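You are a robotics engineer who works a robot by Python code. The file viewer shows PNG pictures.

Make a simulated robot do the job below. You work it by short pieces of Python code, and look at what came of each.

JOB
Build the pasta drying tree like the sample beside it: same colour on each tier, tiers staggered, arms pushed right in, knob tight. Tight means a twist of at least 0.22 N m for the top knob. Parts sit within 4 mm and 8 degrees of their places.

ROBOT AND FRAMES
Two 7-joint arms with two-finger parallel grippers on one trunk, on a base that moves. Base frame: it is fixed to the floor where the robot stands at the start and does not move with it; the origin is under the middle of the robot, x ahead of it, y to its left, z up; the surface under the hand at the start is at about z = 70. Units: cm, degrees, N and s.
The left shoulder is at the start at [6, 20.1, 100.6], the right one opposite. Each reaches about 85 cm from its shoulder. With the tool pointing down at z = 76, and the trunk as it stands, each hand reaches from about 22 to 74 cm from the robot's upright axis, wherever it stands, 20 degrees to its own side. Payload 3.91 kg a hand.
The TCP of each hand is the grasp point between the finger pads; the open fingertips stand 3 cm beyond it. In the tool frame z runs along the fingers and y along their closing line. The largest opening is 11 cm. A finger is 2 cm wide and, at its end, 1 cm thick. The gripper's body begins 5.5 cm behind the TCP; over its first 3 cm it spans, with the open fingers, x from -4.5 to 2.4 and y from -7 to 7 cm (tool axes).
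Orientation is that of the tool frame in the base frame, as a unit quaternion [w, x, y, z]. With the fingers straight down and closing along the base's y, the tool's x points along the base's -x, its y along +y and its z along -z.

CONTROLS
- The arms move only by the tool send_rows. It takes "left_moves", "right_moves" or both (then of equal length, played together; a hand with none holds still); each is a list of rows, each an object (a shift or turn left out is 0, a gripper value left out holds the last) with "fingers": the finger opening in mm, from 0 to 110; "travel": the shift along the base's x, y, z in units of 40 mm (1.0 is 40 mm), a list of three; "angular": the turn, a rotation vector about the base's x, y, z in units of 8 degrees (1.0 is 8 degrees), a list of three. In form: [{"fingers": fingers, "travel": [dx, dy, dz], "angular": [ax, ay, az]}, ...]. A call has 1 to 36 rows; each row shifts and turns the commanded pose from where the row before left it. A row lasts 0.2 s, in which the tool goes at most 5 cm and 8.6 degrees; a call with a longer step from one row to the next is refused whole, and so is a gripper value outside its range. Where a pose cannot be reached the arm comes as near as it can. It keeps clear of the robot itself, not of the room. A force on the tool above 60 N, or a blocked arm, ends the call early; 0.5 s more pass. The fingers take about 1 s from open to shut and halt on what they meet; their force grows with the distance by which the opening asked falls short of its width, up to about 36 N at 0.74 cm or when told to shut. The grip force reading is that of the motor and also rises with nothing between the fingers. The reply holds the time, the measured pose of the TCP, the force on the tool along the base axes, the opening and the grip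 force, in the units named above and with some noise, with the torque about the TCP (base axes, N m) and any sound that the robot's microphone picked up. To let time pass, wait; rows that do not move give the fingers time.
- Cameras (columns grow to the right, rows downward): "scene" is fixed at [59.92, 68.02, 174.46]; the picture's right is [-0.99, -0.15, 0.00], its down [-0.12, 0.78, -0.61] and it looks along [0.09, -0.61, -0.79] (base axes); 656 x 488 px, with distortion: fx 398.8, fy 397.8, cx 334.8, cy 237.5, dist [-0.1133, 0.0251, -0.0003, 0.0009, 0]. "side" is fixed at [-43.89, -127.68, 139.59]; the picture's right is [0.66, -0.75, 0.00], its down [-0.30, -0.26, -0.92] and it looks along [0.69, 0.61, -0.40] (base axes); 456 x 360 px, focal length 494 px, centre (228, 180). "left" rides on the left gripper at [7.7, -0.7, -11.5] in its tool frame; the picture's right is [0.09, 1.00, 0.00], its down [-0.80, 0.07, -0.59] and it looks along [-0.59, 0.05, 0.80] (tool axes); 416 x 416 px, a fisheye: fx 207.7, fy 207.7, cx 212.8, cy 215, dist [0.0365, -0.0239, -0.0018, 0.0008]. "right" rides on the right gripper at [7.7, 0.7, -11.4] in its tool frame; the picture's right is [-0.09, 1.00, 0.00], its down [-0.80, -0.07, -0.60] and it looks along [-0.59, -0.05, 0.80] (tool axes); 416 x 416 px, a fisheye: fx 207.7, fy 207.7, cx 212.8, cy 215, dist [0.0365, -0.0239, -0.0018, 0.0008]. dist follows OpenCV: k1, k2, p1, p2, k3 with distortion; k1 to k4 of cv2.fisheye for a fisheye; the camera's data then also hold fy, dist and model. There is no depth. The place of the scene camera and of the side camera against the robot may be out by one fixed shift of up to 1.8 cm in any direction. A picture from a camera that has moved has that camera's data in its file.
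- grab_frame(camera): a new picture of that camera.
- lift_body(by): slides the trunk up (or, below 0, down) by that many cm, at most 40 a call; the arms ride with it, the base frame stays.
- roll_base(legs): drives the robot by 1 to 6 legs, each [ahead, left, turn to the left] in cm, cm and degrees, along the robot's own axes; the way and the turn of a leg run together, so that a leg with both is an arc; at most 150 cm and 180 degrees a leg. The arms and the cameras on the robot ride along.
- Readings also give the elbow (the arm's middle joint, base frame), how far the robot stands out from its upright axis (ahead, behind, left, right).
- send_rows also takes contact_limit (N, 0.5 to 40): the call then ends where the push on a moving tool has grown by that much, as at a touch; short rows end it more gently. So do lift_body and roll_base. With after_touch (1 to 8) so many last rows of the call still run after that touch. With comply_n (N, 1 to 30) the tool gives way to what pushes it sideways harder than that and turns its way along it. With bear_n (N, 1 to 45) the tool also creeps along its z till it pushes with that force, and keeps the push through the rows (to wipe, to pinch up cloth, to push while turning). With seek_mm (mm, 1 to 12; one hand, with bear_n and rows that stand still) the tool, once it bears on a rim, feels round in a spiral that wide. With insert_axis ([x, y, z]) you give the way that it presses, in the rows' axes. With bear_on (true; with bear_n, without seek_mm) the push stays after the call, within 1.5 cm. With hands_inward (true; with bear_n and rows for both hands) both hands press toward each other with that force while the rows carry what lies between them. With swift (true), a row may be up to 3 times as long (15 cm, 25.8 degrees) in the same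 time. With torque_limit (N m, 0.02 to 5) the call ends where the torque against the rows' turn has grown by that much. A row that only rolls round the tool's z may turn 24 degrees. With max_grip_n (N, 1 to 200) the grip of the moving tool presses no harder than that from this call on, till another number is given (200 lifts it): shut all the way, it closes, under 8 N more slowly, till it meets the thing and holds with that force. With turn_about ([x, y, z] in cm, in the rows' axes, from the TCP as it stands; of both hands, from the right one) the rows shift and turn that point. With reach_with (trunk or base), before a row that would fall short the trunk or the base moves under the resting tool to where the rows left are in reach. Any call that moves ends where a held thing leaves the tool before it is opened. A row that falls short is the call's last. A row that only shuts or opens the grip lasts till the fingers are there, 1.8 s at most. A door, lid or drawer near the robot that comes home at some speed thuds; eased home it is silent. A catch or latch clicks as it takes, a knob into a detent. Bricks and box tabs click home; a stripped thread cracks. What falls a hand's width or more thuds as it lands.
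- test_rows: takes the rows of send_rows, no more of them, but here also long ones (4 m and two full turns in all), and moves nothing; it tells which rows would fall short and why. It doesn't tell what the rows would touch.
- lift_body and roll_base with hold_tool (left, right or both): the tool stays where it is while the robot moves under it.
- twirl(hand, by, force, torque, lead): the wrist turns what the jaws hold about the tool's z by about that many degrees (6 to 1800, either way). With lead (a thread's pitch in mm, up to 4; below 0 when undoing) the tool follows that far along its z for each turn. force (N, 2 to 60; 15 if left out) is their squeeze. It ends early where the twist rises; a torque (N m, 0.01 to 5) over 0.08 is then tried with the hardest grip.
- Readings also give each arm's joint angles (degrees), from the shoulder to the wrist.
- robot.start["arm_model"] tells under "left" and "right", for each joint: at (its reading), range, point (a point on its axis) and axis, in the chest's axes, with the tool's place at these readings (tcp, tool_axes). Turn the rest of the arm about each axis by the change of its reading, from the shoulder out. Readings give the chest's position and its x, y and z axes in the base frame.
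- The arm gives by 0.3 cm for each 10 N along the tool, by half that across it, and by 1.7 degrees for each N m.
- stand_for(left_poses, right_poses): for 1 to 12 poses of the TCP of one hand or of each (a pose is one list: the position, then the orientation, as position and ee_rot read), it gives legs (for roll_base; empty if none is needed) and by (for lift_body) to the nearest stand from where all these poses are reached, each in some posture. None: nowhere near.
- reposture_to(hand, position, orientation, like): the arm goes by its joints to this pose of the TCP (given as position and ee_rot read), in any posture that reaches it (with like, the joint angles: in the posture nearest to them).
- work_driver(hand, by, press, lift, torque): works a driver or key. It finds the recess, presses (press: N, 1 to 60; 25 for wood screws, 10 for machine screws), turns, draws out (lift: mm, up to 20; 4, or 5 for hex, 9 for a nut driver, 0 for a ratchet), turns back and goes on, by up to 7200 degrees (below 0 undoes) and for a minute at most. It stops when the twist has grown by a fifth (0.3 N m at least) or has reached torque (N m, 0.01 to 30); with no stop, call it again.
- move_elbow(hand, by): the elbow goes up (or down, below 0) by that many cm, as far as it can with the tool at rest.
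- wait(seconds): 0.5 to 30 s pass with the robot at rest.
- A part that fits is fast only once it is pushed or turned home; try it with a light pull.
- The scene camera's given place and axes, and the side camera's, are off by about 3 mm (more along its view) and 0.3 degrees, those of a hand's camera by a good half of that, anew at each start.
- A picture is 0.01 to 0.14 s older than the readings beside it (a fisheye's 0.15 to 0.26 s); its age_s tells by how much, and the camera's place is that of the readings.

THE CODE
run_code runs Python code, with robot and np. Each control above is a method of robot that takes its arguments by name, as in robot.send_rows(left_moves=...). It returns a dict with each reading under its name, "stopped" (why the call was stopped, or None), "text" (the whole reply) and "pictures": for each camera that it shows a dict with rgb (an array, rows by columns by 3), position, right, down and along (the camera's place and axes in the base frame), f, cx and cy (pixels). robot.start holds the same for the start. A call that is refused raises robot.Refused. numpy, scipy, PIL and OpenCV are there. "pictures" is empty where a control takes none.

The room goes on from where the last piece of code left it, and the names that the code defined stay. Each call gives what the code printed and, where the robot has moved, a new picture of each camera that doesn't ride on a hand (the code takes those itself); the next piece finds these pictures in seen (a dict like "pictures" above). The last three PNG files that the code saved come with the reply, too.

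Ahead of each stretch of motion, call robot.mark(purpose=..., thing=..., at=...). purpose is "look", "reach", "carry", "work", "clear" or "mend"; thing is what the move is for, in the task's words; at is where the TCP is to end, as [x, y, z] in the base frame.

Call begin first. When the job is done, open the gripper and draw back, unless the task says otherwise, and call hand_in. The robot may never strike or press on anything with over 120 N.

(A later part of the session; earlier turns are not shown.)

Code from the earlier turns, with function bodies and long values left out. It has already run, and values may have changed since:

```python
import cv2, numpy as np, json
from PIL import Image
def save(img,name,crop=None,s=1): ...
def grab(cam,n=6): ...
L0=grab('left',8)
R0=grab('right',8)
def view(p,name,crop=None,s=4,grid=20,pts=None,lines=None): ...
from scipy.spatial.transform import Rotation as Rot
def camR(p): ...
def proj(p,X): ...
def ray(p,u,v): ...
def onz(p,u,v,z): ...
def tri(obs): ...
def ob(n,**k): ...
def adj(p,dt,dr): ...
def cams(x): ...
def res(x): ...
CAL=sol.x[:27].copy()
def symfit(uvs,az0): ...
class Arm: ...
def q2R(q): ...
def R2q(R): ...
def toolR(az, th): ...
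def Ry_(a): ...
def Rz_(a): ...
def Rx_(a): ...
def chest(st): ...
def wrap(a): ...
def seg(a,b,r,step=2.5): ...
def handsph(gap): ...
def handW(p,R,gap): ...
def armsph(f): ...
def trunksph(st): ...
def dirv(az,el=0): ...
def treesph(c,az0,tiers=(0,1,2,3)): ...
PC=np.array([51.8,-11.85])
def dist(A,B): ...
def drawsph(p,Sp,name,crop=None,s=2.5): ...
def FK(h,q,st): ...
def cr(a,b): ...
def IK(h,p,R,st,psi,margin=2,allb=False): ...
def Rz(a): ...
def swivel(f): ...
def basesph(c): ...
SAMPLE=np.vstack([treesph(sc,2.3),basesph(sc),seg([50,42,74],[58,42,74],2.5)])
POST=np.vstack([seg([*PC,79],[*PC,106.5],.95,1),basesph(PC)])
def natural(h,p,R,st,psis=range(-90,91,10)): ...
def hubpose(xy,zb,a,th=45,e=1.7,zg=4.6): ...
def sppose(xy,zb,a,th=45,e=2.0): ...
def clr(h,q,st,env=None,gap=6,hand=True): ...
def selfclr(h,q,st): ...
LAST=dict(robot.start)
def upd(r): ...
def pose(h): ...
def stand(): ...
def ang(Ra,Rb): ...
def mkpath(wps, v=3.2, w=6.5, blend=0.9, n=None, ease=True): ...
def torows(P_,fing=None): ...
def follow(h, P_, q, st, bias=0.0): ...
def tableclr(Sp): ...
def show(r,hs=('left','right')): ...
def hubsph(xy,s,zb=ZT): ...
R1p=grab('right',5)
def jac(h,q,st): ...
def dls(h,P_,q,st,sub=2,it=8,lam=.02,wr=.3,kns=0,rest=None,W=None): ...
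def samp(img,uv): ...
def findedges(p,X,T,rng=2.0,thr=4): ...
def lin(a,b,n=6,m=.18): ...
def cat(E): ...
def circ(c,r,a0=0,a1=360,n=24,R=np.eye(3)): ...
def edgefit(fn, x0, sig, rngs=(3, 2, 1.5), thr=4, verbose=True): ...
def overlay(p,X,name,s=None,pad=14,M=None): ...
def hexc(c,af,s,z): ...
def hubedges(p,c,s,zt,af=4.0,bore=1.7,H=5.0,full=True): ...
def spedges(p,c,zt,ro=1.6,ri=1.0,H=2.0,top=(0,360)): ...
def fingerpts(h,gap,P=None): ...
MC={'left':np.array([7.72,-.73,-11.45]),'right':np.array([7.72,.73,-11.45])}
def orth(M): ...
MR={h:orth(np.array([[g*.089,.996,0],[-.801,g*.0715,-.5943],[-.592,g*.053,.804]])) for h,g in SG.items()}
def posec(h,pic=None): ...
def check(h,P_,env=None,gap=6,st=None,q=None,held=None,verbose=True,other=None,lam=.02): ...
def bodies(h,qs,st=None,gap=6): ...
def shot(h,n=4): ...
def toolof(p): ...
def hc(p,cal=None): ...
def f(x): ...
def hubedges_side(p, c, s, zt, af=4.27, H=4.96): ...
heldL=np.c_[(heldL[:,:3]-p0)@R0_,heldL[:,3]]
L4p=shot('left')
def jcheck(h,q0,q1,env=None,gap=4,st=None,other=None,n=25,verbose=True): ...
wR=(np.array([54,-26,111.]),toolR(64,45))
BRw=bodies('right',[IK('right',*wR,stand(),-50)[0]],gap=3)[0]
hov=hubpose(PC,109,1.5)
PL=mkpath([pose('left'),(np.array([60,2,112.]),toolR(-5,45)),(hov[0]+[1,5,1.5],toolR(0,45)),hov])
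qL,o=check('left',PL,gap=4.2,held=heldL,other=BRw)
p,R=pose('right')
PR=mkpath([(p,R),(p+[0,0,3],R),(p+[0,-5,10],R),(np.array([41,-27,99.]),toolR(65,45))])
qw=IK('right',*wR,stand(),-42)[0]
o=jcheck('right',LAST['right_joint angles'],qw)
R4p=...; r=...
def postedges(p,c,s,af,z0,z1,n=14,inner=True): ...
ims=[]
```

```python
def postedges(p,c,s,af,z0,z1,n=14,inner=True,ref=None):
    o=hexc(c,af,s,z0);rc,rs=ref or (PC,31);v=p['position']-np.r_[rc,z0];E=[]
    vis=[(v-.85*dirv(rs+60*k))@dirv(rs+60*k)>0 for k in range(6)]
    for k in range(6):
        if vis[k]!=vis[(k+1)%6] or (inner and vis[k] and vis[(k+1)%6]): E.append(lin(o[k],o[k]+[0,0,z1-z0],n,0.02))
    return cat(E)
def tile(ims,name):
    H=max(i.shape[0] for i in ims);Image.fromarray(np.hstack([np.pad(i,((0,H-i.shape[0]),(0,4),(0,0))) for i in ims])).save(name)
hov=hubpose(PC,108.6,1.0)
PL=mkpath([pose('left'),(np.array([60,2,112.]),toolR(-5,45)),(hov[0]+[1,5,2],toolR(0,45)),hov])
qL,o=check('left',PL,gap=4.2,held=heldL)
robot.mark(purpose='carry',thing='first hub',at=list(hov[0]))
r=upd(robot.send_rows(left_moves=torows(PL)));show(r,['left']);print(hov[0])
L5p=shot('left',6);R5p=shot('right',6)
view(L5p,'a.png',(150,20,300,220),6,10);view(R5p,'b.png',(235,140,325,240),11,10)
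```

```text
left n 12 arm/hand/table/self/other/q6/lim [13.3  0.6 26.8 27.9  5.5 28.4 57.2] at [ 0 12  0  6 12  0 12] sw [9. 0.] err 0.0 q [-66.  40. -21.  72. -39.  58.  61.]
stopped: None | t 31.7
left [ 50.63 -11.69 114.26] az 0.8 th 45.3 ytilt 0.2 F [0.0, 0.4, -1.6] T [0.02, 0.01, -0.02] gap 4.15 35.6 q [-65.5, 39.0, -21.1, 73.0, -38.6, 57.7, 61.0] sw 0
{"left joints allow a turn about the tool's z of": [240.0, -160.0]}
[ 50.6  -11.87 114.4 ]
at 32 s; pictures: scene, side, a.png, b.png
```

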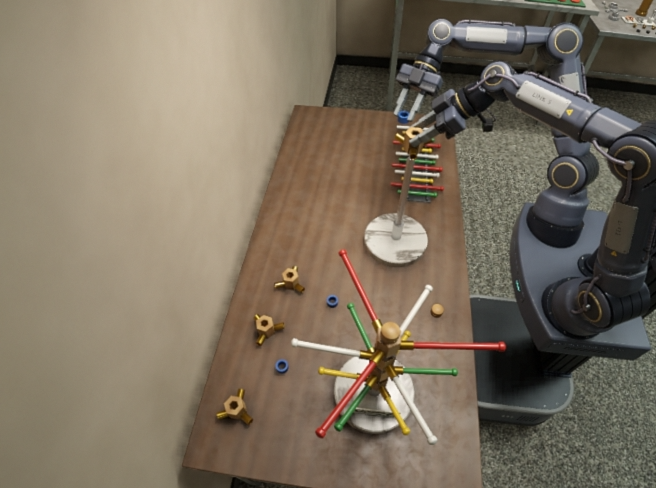

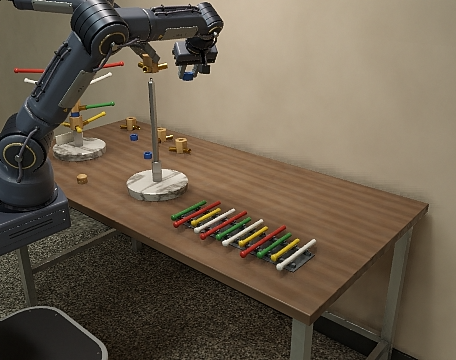

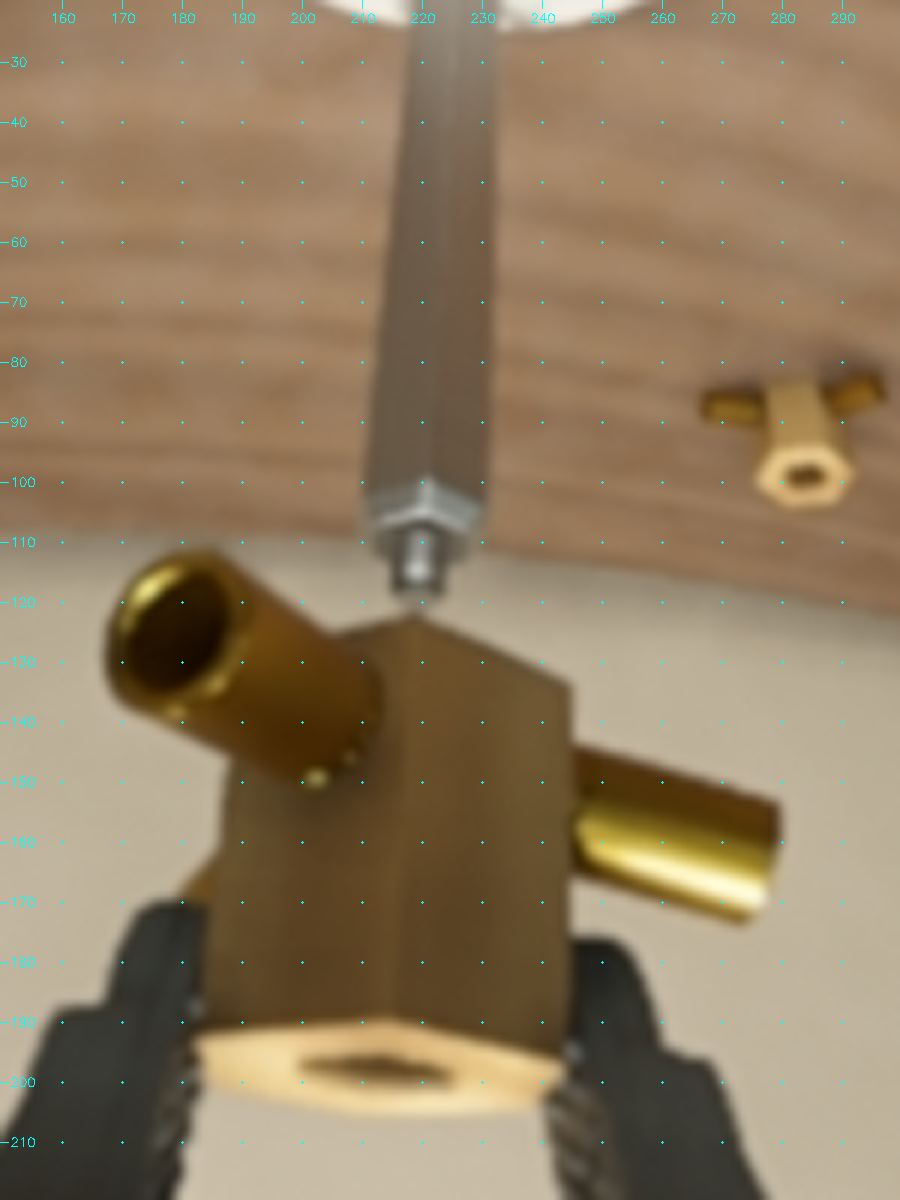

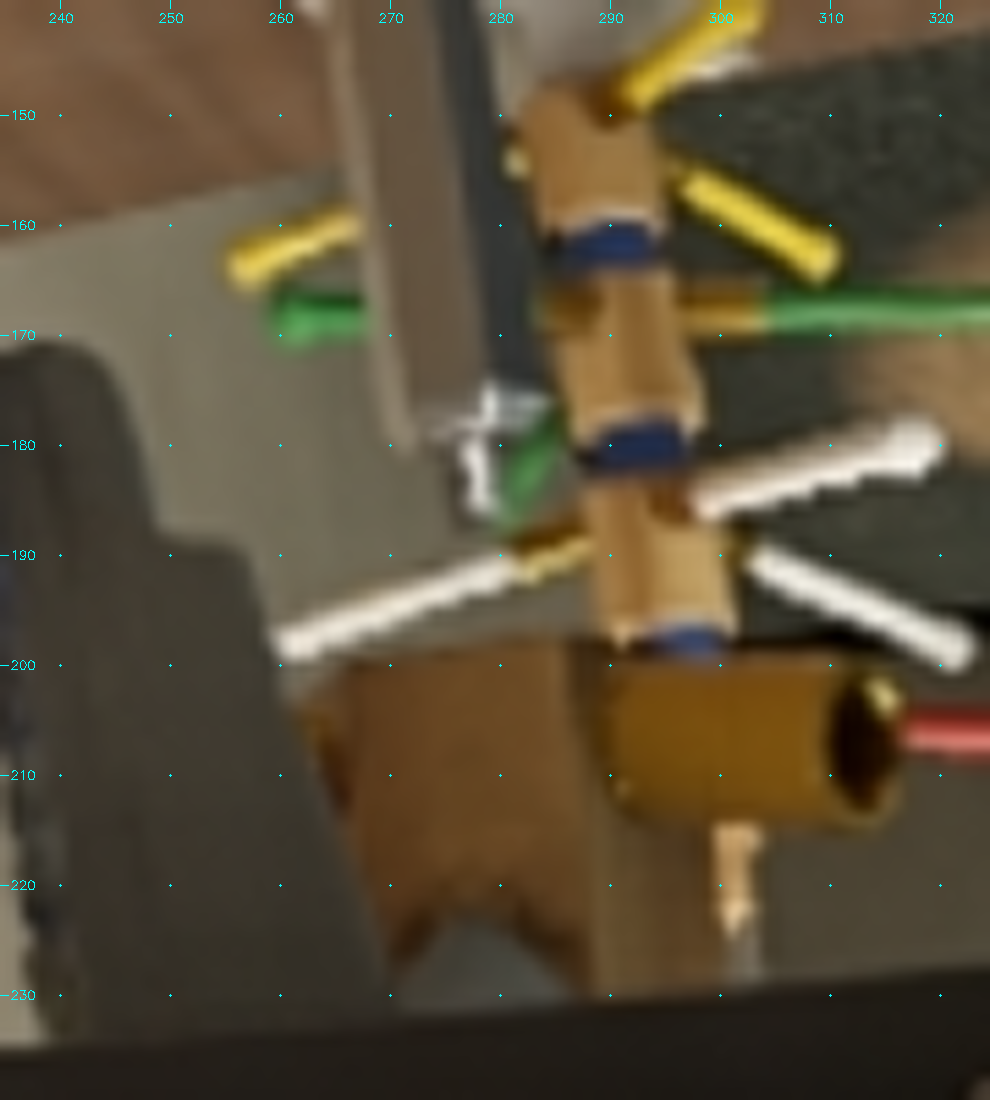

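```python
HP=dict(af=4.27,H=4.96,bore=1.78,z0=1.25,al=14.,Ls=2.8,ro=.8,ri=.62)
def frame_z(d):
    d=np.array(d,float)/np.linalg.norm(d);x=cr([0,0,1.],d);x=x/np.linalg.norm(x) if np.linalg.norm(x)>1e-6 else np.array([1.,0,0]);return np.c_[x,cr(d,x),d]
def cylsil(cam,a,b,r,n=6,m=.15):
    d=(b-a)/np.linalg.norm(b-a);v=cam-a;v=v-d*(v@d);D_=np.linalg.norm(v);v/=D_;w=cr(d,v);c=min(r/D_,.99);s=np.sqrt(1-c*c)
    return [lin(a+r*(c*v+g*s*w),b+r*(c*v+g*s*w),n,m) for g in(1,-1)]
def sock(j,P=None):
    P=P or HP;d=dirv(120*j,P['al']);a=P['af']/2*dirv(120*j)+[0,0,P['z0']];return a,d,a+P['Ls']*d
def hubmodel(camL,P=None):
    # all candidate edges in the hub frame (origin bottom middle, socket 0 along x); tags
    P=P or HP;o=hexc([0,0],P['af'],0,P['H']);b=hexc([0,0],P['bore'],0,P['H']);lo=hexc([0,0],P['af'],0,0);E=[];tg=[]
    def add(e,t):E.append(e);tg.extend([t]*len(e[0]))
    for k in range(6):
        add(lin(o[k-1],o[k]),'top');add(lin(b[k-1],b[k],2,.35),'bore');add(lin(lo[k-1],lo[k]),'bot');add(lin(o[k],lo[k],10,.08),'v%d'%k)
    for j in range(3):
        a,d,m=sock(j,P)
        for e in cylsil(camL,a+.3*d,m,P['ro'],6,.1):add(e,'sil')
        add(circ(m,P['ro'],n=16,R=frame_z(d)),'mo%d'%j);add(circ(m,P['ri'],n=16,R=frame_z(d)),'mi%d'%j)
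    return (*cat(E),np.array(tg))
def in_hub(Y,P=None,mg=0):
    P=P or HP;ins=(Y[...,2]>mg)&(Y[...,2]<P['H']-mg)
    for k in range(3): ins&=np.abs(Y@dirv(60*k))<P['af']/2-mg
    for j in range(3):
        a,d,m=sock(j,P);t=(Y-a)@d;ins|=(t>-.3)&(t<P['Ls']-mg)&(np.linalg.norm(Y-a-t[...,None]*d,axis=-1)<P['ro']-mg)
    return ins
def in_hand(Y,p,R,gap,mg=.15):
    T=(Y-p)@R;x,y,z=T[...,0],np.abs(T[...,1]),T[...,2]
    return ((np.abs(x)<1+mg)&(y>gap/2-mg)&(y<gap/2+np.where(z>0,1,1.7)+mg)&(z<3+mg)&(z>-5.6))|((x>-4.5)&(x<2.4+mg/2)&(y<7)&(z<-5.5+mg/2)&(z>-11.5))
def rays(X,cam,t0=.12,L=25):
    d=cam-X;n=np.linalg.norm(d,axis=1);d/=n[:,None];t=np.r_[np.arange(t0,3,.06),np.arange(3,L,.2)]
    return X[:,None]+np.minimum(t[None],n[:,None]-1.5)[...,None]*d[:,None]
def hubvis(c,ph,Rh,occ=None,P=None):
    P=P or HP;cl=Rh.T@(c['position']-ph);X,T,tg=hubmodel(cl,P);Y=rays(X,cl)
    ok=~in_hub(Y,P,.015).any(1)&~in_hub(X,P,.05)
    vis=[(cl-P['af']/2*dirv(60*k))@dirv(60*k)>0 for k in range(6)]
    for k in range(6):
        if vis[k]==vis[(k+1)%6]: ok&=tg!='v%d'%k
    for j in range(3):
        a,d,m=sock(j,P);v=cl-m
        if v@d/np.linalg.norm(v)<.35: ok&=tg!='mi%d'%j
        if v@d>0: ok&=~((tg=='mo%d'%j)&((X-m)@v<0)&False)|True;ok&=~((tg=='mo%d'%j)&((X-m)@v>0))
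    if cl[2]<P['H']+1: ok&=tg!='bore'
    if occ is not None: ok&=~occ(Y@Rh.T+ph).any(1)
    uv=proj(c,X@Rh.T+ph);ok&=(uv[:,0]>4)&(uv[:,1]>4)&(uv[:,0]<c['rgb'].shape[1]-4)&(uv[:,1]<c['rgb'].shape[0]-4)
    return ok
def hubE(c,ph,Rh,ok,P=None):
    X,T,tg=hubmodel(Rh.T@(c['position']-ph),P);return c,X[ok]@Rh.T+ph,T[ok]@Rh.T
def rv(v): return Rot.from_rotvec(np.radians(v)).as_matrix()
c=hc(L4p);pt,Rt=L4p['tcp'],toolof(L4p);a=-7.9
ph=pt+Rt@[-.4,0,1.58]-[0,0,4.96];Rh=Rz(a+90);occ=lambda Y:in_hand(Y,pt,Rt,4.2)
ok=hubvis(c,ph,Rh,occ)
def PP(x):return dict(HP,H=x[6],z0=x[7],al=x[8],Ls=x[9],ro=x[10],ri=x[11])
f=lambda x:[hubE(c,ph+x[:3],rv(x[3:6])@Rh,ok,PP(x))]
x,M=edgefit(f,[0,0,0,0,0,0,4.96,1.25,14,2.8,.8,.62],[.3,.3,.3,1.5,1.5,1,.1,.3,3,.3,.1,.1],rngs=(5,4,3,2,1.5))
ok=hubvis(c,ph+x[:3],rv(x[3:6])@Rh,occ,PP(x))
x,M=edgefit(f,x,[.3,.3,.3,1.5,1.5,1,.1,.3,3,.3,.1,.1],rngs=(2,1.5))
overlay(c,f(x)[0][1],'a.png',s=8)
```

```text
fit [0.039, -0.074, -0.089, -0.5, -0.313, 0.121, 5.036, 1.156, 10.068, 2.84, 0.887, 0.614] sd [0.057, 0.013, 0.038, 0.178, 0.151, 0.25, 0.026, 0.021, 0.432, 0.023, 0.006, 0.01] n 115 / 117 mad px 0.17
fit [0.066, -0.075, -0.109, -0.466, -0.264, 0.109, 5.047, 1.16, 10.021, 2.849, 0.889, 0.616] sd [0.052, 0.011, 0.036, 0.161, 0.127, 0.178, 0.025, 0.021, 0.436, 0.022, 0.006, 0.01] n 120 / 121 mad px 0.18
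at 32 s; pictures: a.png
```

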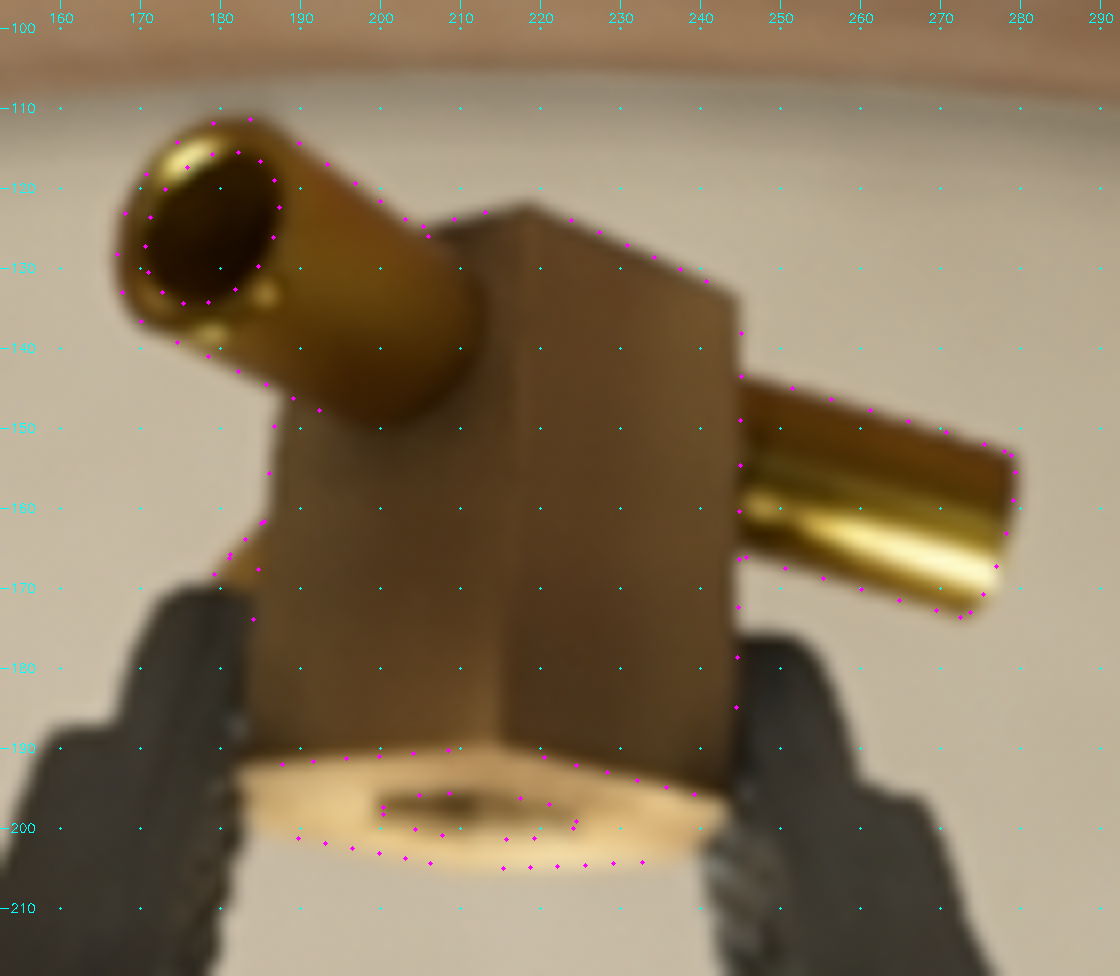

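```python
HP.update(H=5.02,z0=1.15,al=10.4,Ls=2.84,ro=.885,ri=.615)
INH_L=(Rt.T@(ph+x[:3]-pt),Rt.T@rv(x[3:6])@Rh)  # hub in left tool
S2=adj(grab('scene',8),CAL[3:6]+CAL[:3],CAL[6:9]);D2=adj(grab('side',8),CAL[9:12]+CAL[:3],CAL[12:15])
pt,Rt=L5p['tcp'],toolof(L5p);ph=pt+Rt@INH_L[0];Rh=Rt@INH_L[1];print(ph)
cL,cR=hc(L5p),hc(R5p)
occ=lambda Y:in_hand(Y,pt,Rt,4.2)|in_hand(Y,R5p['tcp'],toolof(R5p),3.1,.25)
okL=hubvis(cL,ph,Rh,occ);okR=hubvis(cR,ph,Rh,occ);okS=hubvis(S2,ph,Rh,occ)
def posttop(c,s,af,zt,ch=.2):
    o=hexc(c,af,s,zt-ch);i=hexc(c,af-2*ch,s,zt);return o,i
def f(x):
    cr_=adj(cR,x[10:13],[0,0,0]);p_=ph+x[:3];R_=rv(x[3:6])@Rh
    return [hubE(cL,p_,R_,okL),hubE(cr_,p_,R_,okR),(cL,*postedges(cL,x[6:8],x[8],x[9],96,105,inner=False)),(cr_,*postedges(cr_,x[6:8],x[8],x[9],96,105))]
x,M=edgefit(f,[0,0,0,0,0,0,*PC,31,1.66,0,0,0],[.2,.2,.2,1,1,1,.3,.3,3,.1,.2,.2,.2],rngs=(2.5,2,1.5,1.2),thr=2.5)
print('hub bottom',ph+x[:3],'offset post-hub',x[6:8]-(ph+x[:3])[:2],'hub axis',np.degrees((rv(x[3:6])@Rh)[:2,2]),'hub yaw',np.degrees(np.arctan2(*(rv(x[3:6])@Rh)[1::-1,0])))
F=f(x)
overlay(F[0][0],np.vstack([F[0][1],F[2][1]]),'a.png',s=6);overlay(F[1][0],np.vstack([F[1][1],F[3][1]]),'b.png',s=8)
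view(L5p,'c.png',(200,90,240,130),22,5)
```

```text
[ 52.06 -11.71 108.35]
fit [-0.065, -0.013, 0.039, -0.195, -0.039, -0.222, 51.875, -11.584, 28.876, 1.79, -0.201, -0.087, -0.12] sd [0.016, 0.009, 0.009, 0.119, 0.119, 0.118, 0.033, 0.009, 0.832, 0.011, 0.023, 0.151, 0.028] n 241 / 255 mad px 0.19
hub bottom [ 52.   -11.72 108.39] offset post-hub [-0.12  0.14] hub axis [0.09 0.29] hub yaw 90.62549733535394
at 32 s; pictures: a.png, b.png, c.png
```

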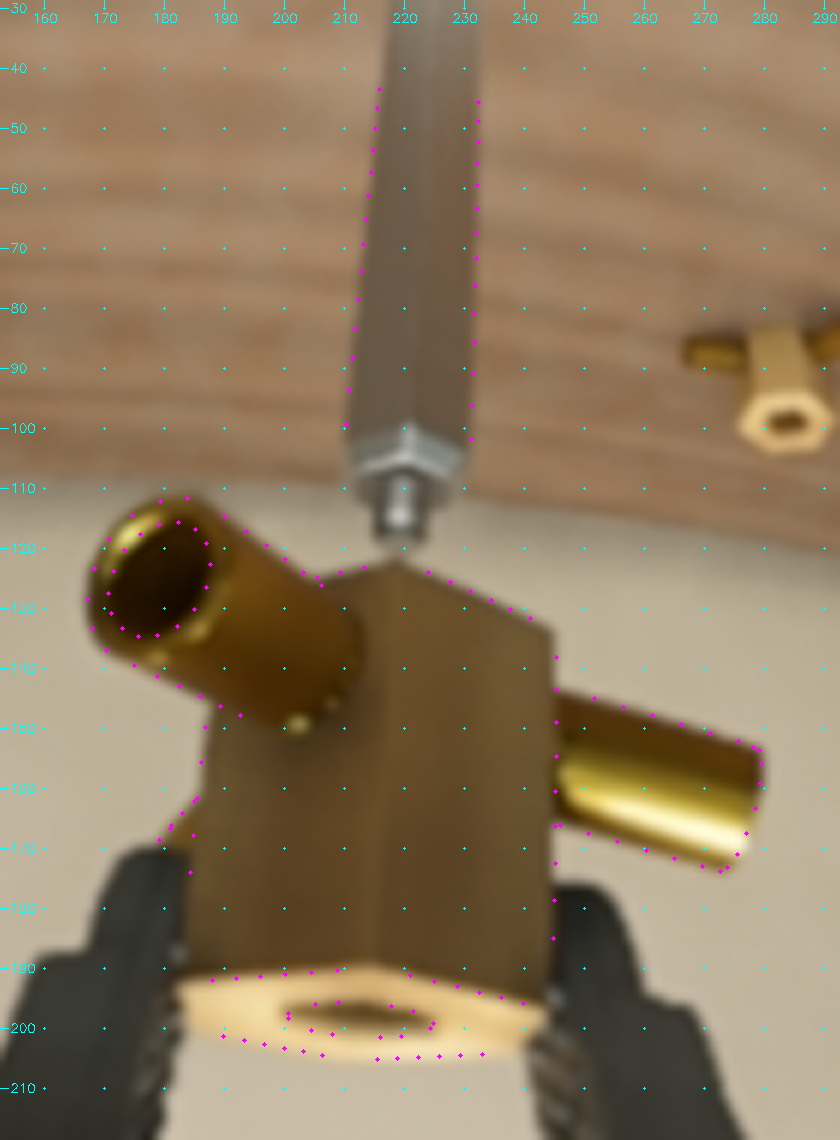

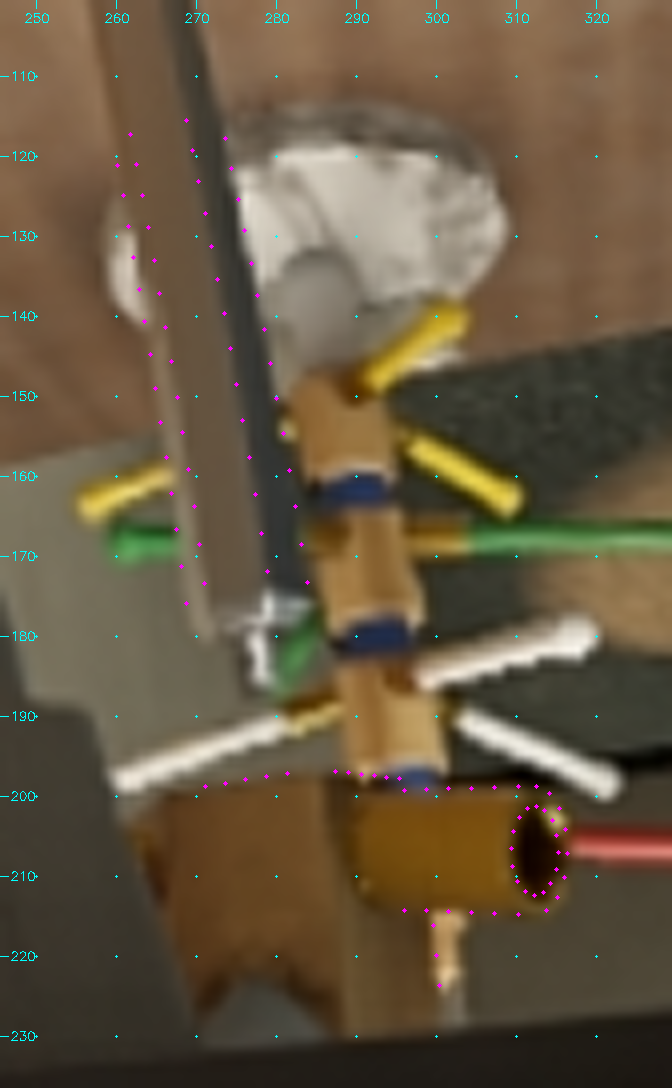

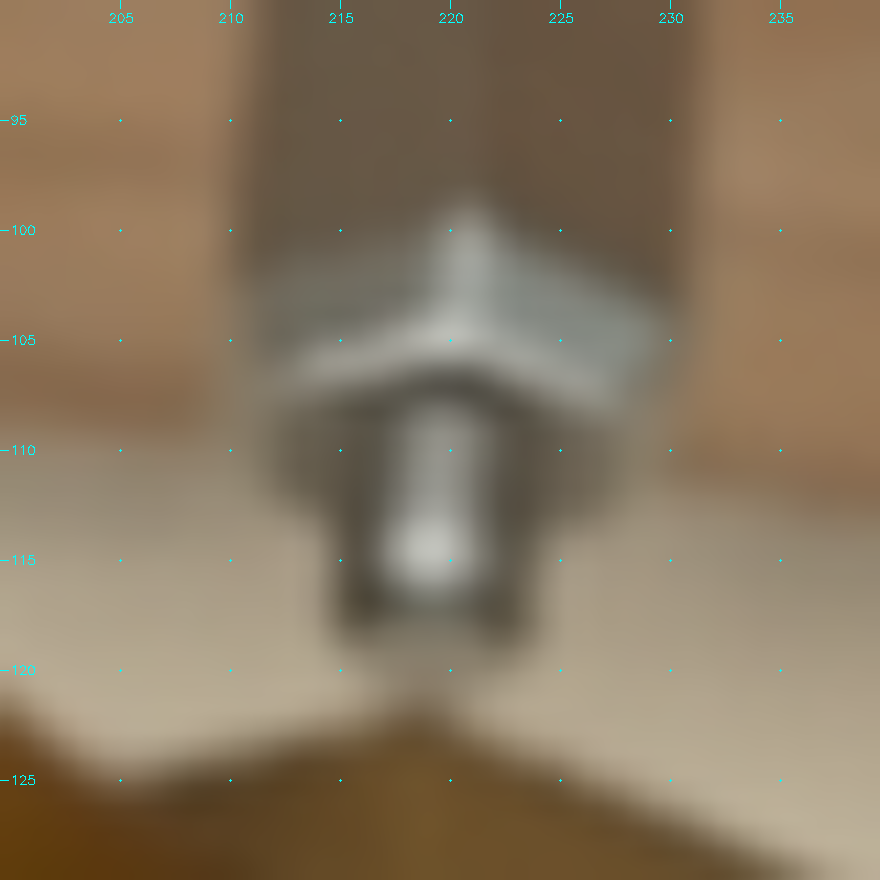

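```python
PC=np.array([51.85,-11.68])
p,R=pose('left');R2=Rz(-.4)@R
P_=[(p,R),(p+[-.08,.09,-.5],R2),(p+[-.12,.14,-1.0],R2)]+[(p+[-.12,.14,-1.0-.4*k],R2) for k in range(1,13)]
robot.mark(purpose='carry',thing='first hub onto the post',at=list(P_[-1][0]))
r=upd(robot.send_rows(left_moves=torows(P_),contact_limit=4));show(r,['left'])
L6p=shot('left',3);view(L6p,'a.png',(150,20,300,240),5,10)
```

```text
stopped: stopped in row 10 (left hand): the force on the tool changed by as much as was asked; the commanded pose now lies on the row's line, as far along as the tool got | t 34.2
left [ 50.52 -11.64 111.09] az 0.7 th 45.2 ytilt -0.0 F [0.5, -1.2, 0.2] T [-0.07, -0.04, -0.03] gap 4.15 35.7 q [-66.0, 39.6, -22.2, 78.5, -40.2, 52.7, 65.0] sw -0
{"left joints allow a turn about the tool's z of": [250.0, -170.0], 'stopped in row 10 (left hand)': "the force on the tool changed by as much as was asked; the commanded pose now lies on the row's line, as far along as the tool got"}
at 34 s; pictures: scene, side, a.png
```

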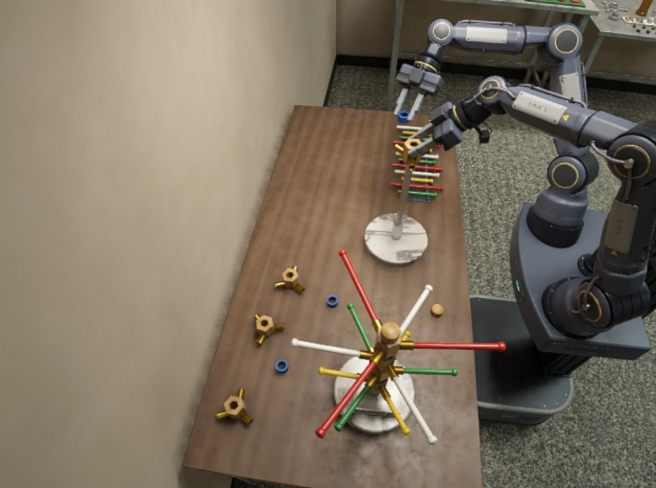

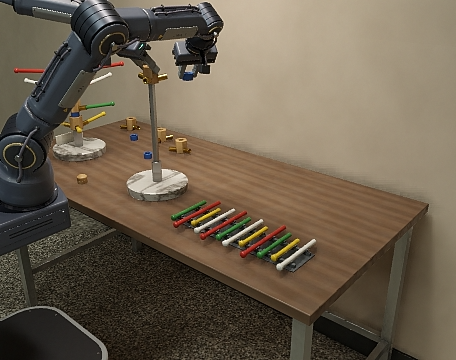

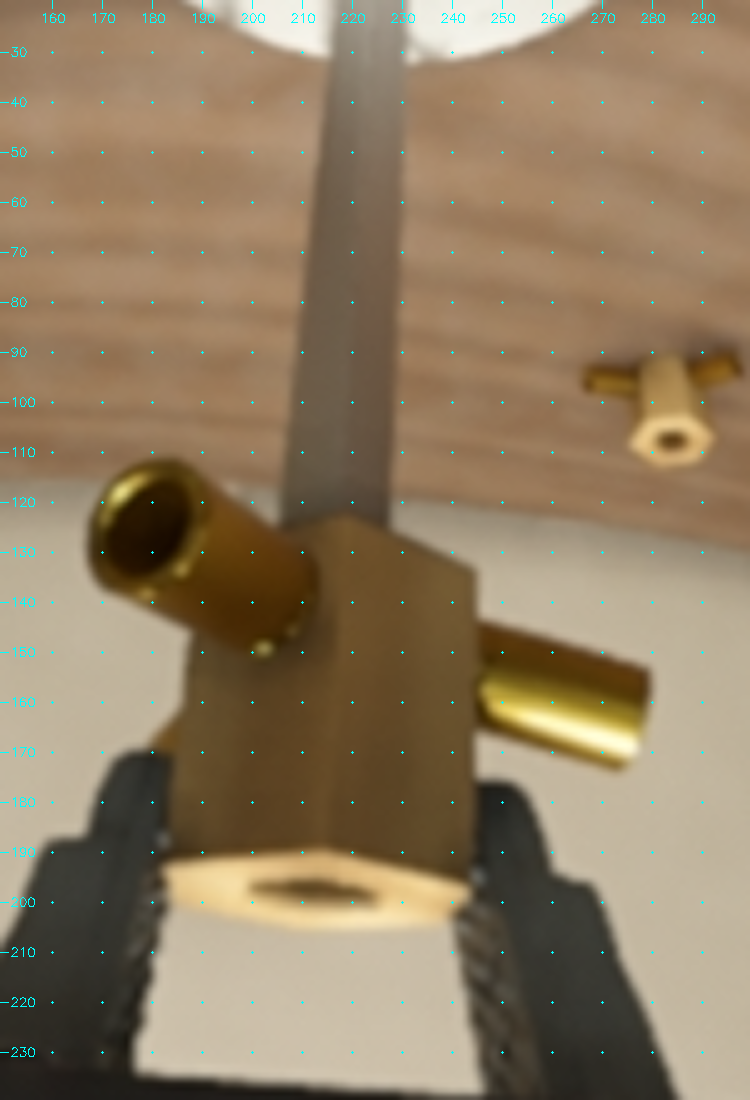

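```python
def hubpost(Pp,inh,zlo,zhi,P2=None,s=30.5,verbose=True):
    h=Pp['h'];pt,Rt=Pp['tcp'],toolof(Pp);ph=pt+Rt@inh[0];Rh=Rt@inh[1];c=hc(Pp)
    occ=lambda Y:in_hand(Y,pt,Rt,4.2)|((np.linalg.norm(Y[...,:2]-PC,axis=-1)<1.15)&(Y[...,2]<106.9))
    ok=hubvis(c,ph,Rh,occ)
    def f(x): return [hubE(c,ph+x[:3],rv(x[3:6])@Rh,ok),(c,*postedges(c,x[6:8],s,1.79,zlo,zhi,inner=False))]
    x,M=edgefit(f,[0,0,0,0,0,0,*PC],[.3,.3,.3,1,1,1,.4,.4],rngs=(3,2,1.5,1.2),thr=2.5,verbose=verbose)
    ph=ph+x[:3];Rh=rv(x[3:6])@Rh;a=np.degrees(np.arctan2(-Rt[0,1],Rt[1,1]));d=np.r_[x[6:8]-ph[:2],0]
    print('hub bottom',ph,'post',x[6:8],'post-hub along/lat %.2f %.2f'%(d@dirv(a),d@dirv(a+90)),'axis',np.degrees(Rh[:2,2]),'yaw %.1f'%np.degrees(np.arctan2(Rh[1,0],Rh[0,0])))
    return ph,Rh,x[6:8],f(x)
_=hubpost(L5p,INH_L,96,104.5);_=hubpost(L6p,INH_L,94,103)
r=upd(robot.wait(seconds=0.5));show(r,['left'])
```

```text
fit [-0.06, -0.008, 0.035, -0.152, -0.008, -0.151, 51.868, -11.571] sd [0.017, 0.009, 0.009, 0.12, 0.125, 0.12, 0.096, 0.01] n 146 / 149 mad px 0.10
hub bottom [ 52.   -11.71 108.38] post [ 51.87 -11.57] post-hub along/lat -0.13 0.14 axis [0.12 0.24] yaw 90.7
fit [-0.056, -0.005, 0.031, -0.149, 0.043, -0.13, 51.906, -11.76] sd [0.018, 0.008, 0.009, 0.119, 0.123, 0.12, 0.091, 0.008] n 144 / 149 mad px 0.13
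hub bottom [ 51.9  -11.68 105.21] post [ 51.91 -11.76] post-hub along/lat 0.01 -0.08 axis [0.15 0.38] yaw 90.6
stopped: None | t 34.7
left [ 50.52 -11.64 111.1 ] az 0.8 th 45.2 ytilt 0.1 F [-0.3, -0.8, -0.9] T [-0.02, 0.01, -0.02] gap 4.15 35.6 q [-66.0, 39.6, -22.2, 78.5, -40.2, 52.7, 65.0] sw -0
{'left_mean force': [-0.05, -0.57, -0.9], 'right_mean force': [-0.23, 0.12, 0.17]}
at 35 s; pictures: scene, side
```

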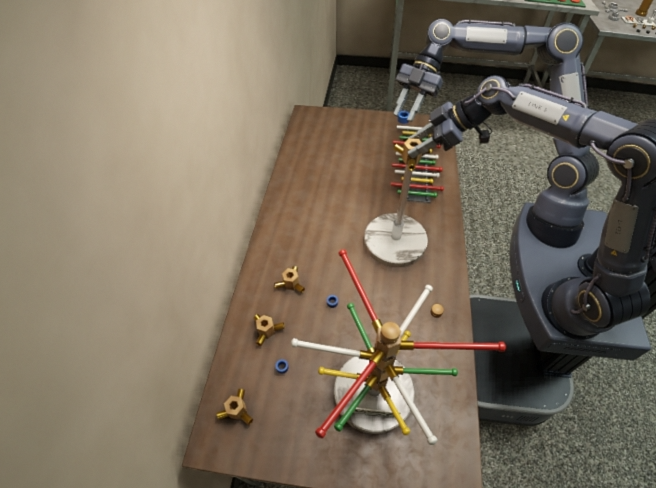

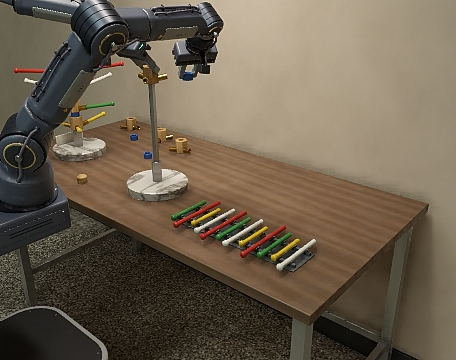

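```python
def rel(h,steps,fing=None,**kw):
    rows=[]
    for i,s in enumerate(steps):
        s=list(s)+[0]*(6-len(s));r={'travel':[float(a)/4 for a in s[:3]],'angular':[float(a)/8 for a in s[3:6]]}
        if fing is not None: 
            f=fing[i] if isinstance(fing,(list,tuple)) else fing
            if f is not None:r['fingers']=float(f)
        rows.append(r)
    r=upd(robot.send_rows(**{h+'_moves':rows},**kw));show(r,[h]);return r
robot.mark(purpose='carry',thing='first hub down the post',at=[50.5,-11.7,85.5])
r=rel('left',[[0,-.08,-.1],[0,0,-.3]]+[[0,0,-.5]]*14,contact_limit=6)
```

```text
stopped: None | t 38.3
left [ 50.58 -11.82 103.76] az 0.8 th 45.2 ytilt 0.1 F [-0.6, -0.1, -2.0] T [0.02, 0.05, 0.0] gap 4.15 35.8 q [-66.8, 44.1, -25.2, 86.9, -43.8, 42.2, 74.2] sw -4
{"left joints allow a turn about the tool's z of": [260.0, -170.0]}
at 38 s; pictures: scene, side
```

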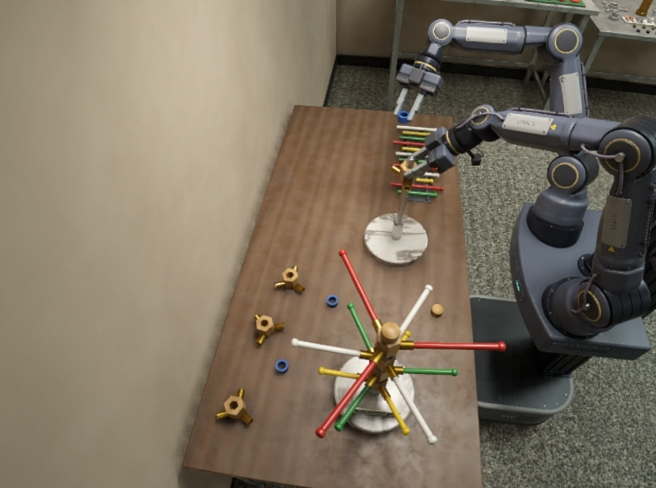

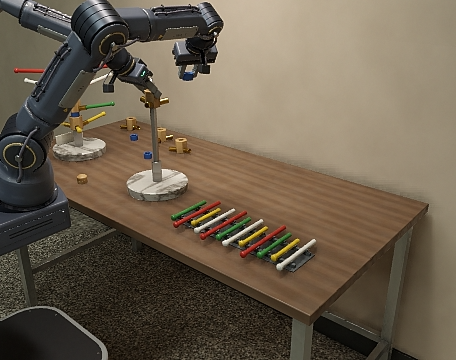

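```python
r=rel('left',[[0,0,-1.0]]*17+[[0,0,-.2]]*10,contact_limit=7)
D3=grab('side',4);view(D3,'a.png',(110,110,210,205),9,10)
```

```text
stopped: stopped in row 25 (left hand): the force on the tool changed by as much as was asked; the commanded pose now lies on the row's line, as far along as the tool got | t 47.2
left [ 50.57 -11.78  85.79] az 0.8 th 45.0 ytilt 0.2 F [0.1, 0.2, 0.1] T [0.03, -0.01, 0.0] gap 4.15 35.4 q [-72.6, 68.4, -38.7, 95.6, -50.2, 15.9, 100.0] sw -23
{"left joints allow a turn about the tool's z of": [290.0, -170.0], 'stopped in row 25 (left hand)': "the force on the tool changed by as much as was asked; the commanded pose now lies on the row's line, as far along as the tool got"}
at 47 s; pictures: scene, side, a.png
```

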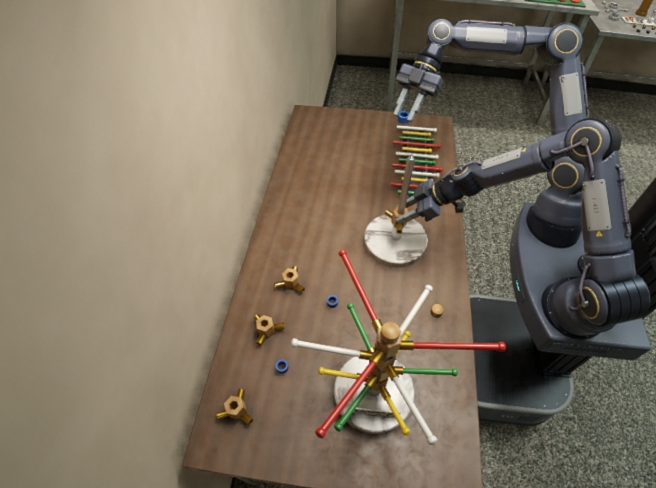

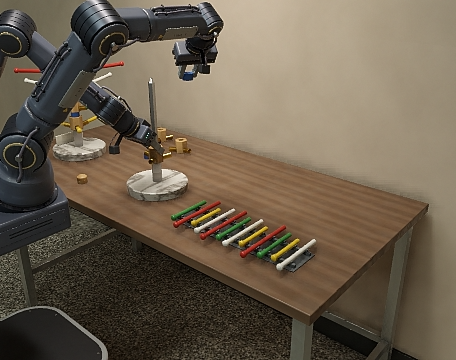

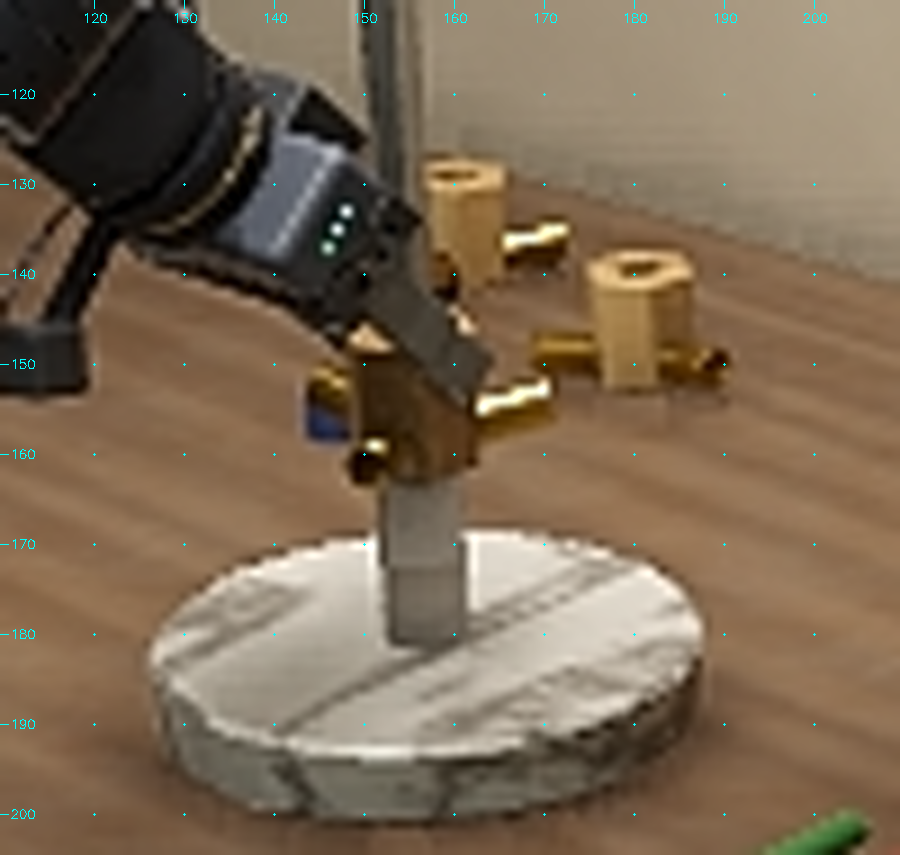

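```python
def spmodel(camL,ro=1.6,ri=1.06,H=1.95):
    a=np.degrees(np.arctan2(camL[1],camL[0]))
    return cat([circ([0,0,H],ro,a+115,a+245,12),circ([0,0,H],ro,a-65,a+65,12),circ([0,0,H],ri,n=16),circ([0,0,0],ro,a-70,a+70,14)]+[(e[0][:3],e[1][:3]) for e in cylsil(camL,np.zeros(3),np.array([0,0,H]),ro,8,.1)])
def spE(c,p_,R_,**k):
    X,T=spmodel(R_.T@(c['position']-p_),**k);return c,X@R_.T+p_,T@R_.T
for P_ in(R4p,R5p):
    c=hc(P_);pt,Rt=P_['tcp'],toolof(P_);p0=pt+Rt@[-.1,0,2.1]-[0,0,1.95]
    f=lambda x:[spE(c,p0+x[:3],rv([x[3],x[4],0]),ri=x[5],H=x[6])]
    x,M=edgefit(f,[0,0,0,0,0,1.06,1.95],[.4,.4,.4,2,2,.1,.1],rngs=(3,2,1.5))
    INS_R=(Rt.T@(p0+x[:3]-pt),Rt.T@rv([x[3],x[4],0]));print(INS_R[0])
overlay(c,f(x)[0][1],'a.png')
p,R=pose('left')
STACK=lambda z:np.vstack([seg([*PC,80],[*PC,z-1.5],2.4,1.5)])
ENV=np.vstack([SAMPLE,POST,hubsph(PC,90.5,79.9)])
vL=(np.array([33,6,111.]),toolR(-28,58))
PL=mkpath([(p,R),(p+[-3.2,0,3.2],R),(p+[-7,4,12],toolR(-8,56)),vL])
qL,o=check('left',PL,gap=6);print(o[:,1],o[:,5]);BL=bodies('left',qL)
hovR=(np.r_[PC,108.3]-toolR(64,45)@INS_R[0],toolR(64,45));print(hovR[0])
PR=mkpath([pose('right'),(hovR[0]+[.7,-5,1],hovR[1]),hovR]);qR,o=check('right',PR,gap=3.1,other=BL[-1])
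qR2,o=check('right',mkpath([hovR,(hovR[0]-[0,0,23.4],hovR[1])]),q=qR[-1],gap=3.1,other=BL[-1])
cv=dict(L5p,position=vL[0]+vL[1]@MC['left']);Rc=MR['left']@vL[1].T;cv.update(right=Rc[0],down=Rc[1],along=Rc[2]);print(proj(cv,[[*PC,105],[*PC,110]]))
```

```text
fit [0.051, -0.02, 0.042, 0.091, 0.032, 1.037, 1.934] sd [0.046, 0.081, 0.04, 0.359, 0.316, 0.015, 0.019] n 54 / 60 mad px 0.15
[ 1.25 -0.05  3.44]
fit [0.09, 0.039, 0.005, -0.049, -0.031, 1.041, 1.948] sd [0.044, 0.078, 0.04, 0.358, 0.309, 0.015, 0.018] n 52 / 60 mad px 0.15
[ 1.23 -0.06  3.52]
left n 14 arm/hand/table/self/other/q6/lim [ 9.4  0.5 13.2 13.  12.  15.9 34.6] at [ 0  0  0 14  0  0 12] sw [-23.  27.] err 0.0 q [-61.  -8. -14. 117. -29.  57.  27.]
[ 0.51  0.79  1.83  2.32  3.12  4.22  5.73  7.63  9.81 12.13 14.53 16.97 17.68 17.85 18.  ] [15.9  16.81 18.52 21.5  25.34 29.63 33.24 35.7  37.87 40.47 43.65 47.44 51.85 55.28 56.84]
[ 51.09 -13.11 111.66]
right n 7 arm/hand/table/self/other/q6/lim [19.9  2.1 38.3 25.8 14.3 56.  44.8] at [7 7 0 7 0 7 0] sw [-42. -40.] err 0.0 q [ 30.  19.  45.  88.   4.  56. -58.]
right n 10 arm/hand/table/self/other/q6/lim [ 9.3  0.4 15.6 21.2 14.3 24.2 46.2] at [10  2 10 10  0 10 10] sw [-40. -44.] err 0.0 q [ 36.  40.  39. 106.  -2.  24. -74.]
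[[169.06 227.98]
 [166.11 253.88]]
at 47 s; pictures: a.png
```

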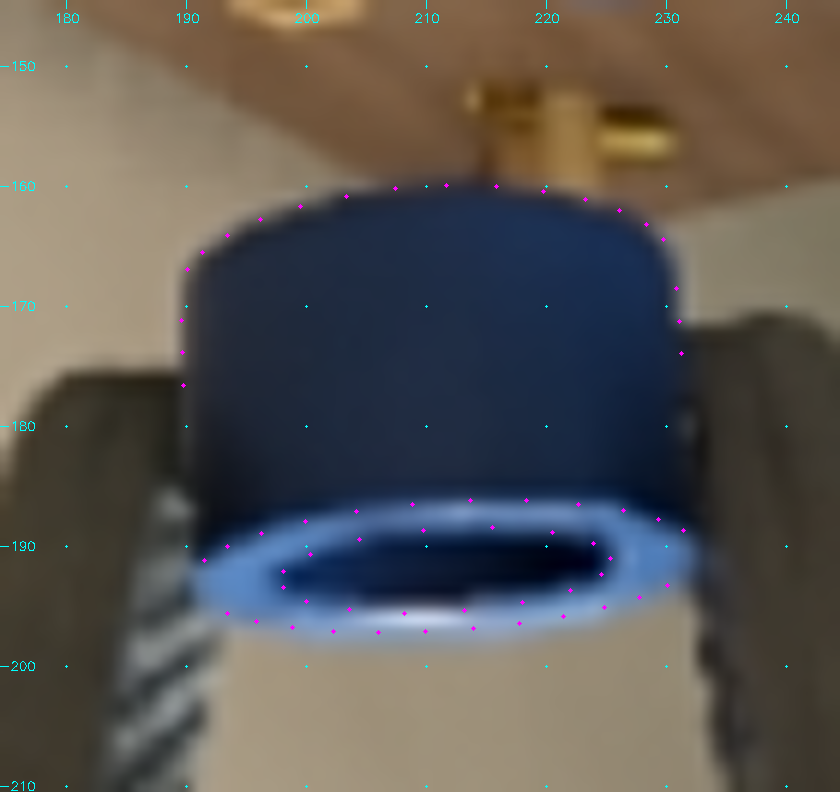

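```python
def vcam(h,P):
    Rc=MR[h]@P[1].T;return dict(L5p,position=P[0]+P[1]@MC[h],right=Rc[0],down=Rc[1],along=Rc[2])
vL=(np.array([34,6,112.]),toolR(-42,48));print(proj(vcam('left',vL),[[*PC,105],[*PC,110]]))
PL=mkpath([(p,R),(p+[-3.4,0,3.0],R),(p+[-7,4,12],toolR(-10,54)),vL],n=16)
qL,o=check('left',PL,gap=6);BL=bodies('left',qL)
robot.mark(purpose='clear',thing='first hub',at=list(vL[0]))
r=upd(robot.send_rows(left_moves=[{'fingers':60}]))
r=upd(robot.send_rows(left_moves=torows(PL)));show(r,['left'])
robot.mark(purpose='carry',thing='first spacer',at=list(hovR[0]))
r=upd(robot.send_rows(right_moves=torows(PR)));show(r,['right'])
L7p=shot('left',6);R7p=shot('right',6)
view(L7p,'a.png',(170,110,260,240),8,10);view(R7p,'b.png',(160,60,260,210),7,10)
```

```text
[[200.3  201.73]
 [198.39 227.56]]
left n 16 arm/hand/table/self/other/q6/lim [ 9.4  0.5 13.2 12.6 12.  15.9 30.9] at [ 0  0  0 15  0  0 13] sw [-23.  34.] err 0.0 q [-59. -13. -18. 120. -22.  45.   5.]
stopped: None | t 52.7
left [ 33.77   6.22 111.85] az -42.3 th 48.2 ytilt 0.1 F [0.3, -0.5, 0.5] T [0.03, -0.03, 0.02] gap 5.93 0.1 q [-58.8, -13.4, -17.1, 120.6, -22.3, 44.7, 5.4] sw 34
{"left joints allow a turn about the tool's z of": [210.0, -180.0]}
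stopped: None | t 55.0
right [ 51.04 -13.19 111.79] az 64.2 th 44.8 ytilt -0.2 F [0.6, 0.1, -0.4] T [0.01, 0.02, -0.02] gap 3.08 36.3 q [30.1, 18.2, 45.0, 88.0, 5.2, 56.3, -59.0] sw -40
{"right joints allow a turn about the tool's z of": [240.0, -160.0]}
at 55 s; pictures: scene, side, a.png, b.png
```

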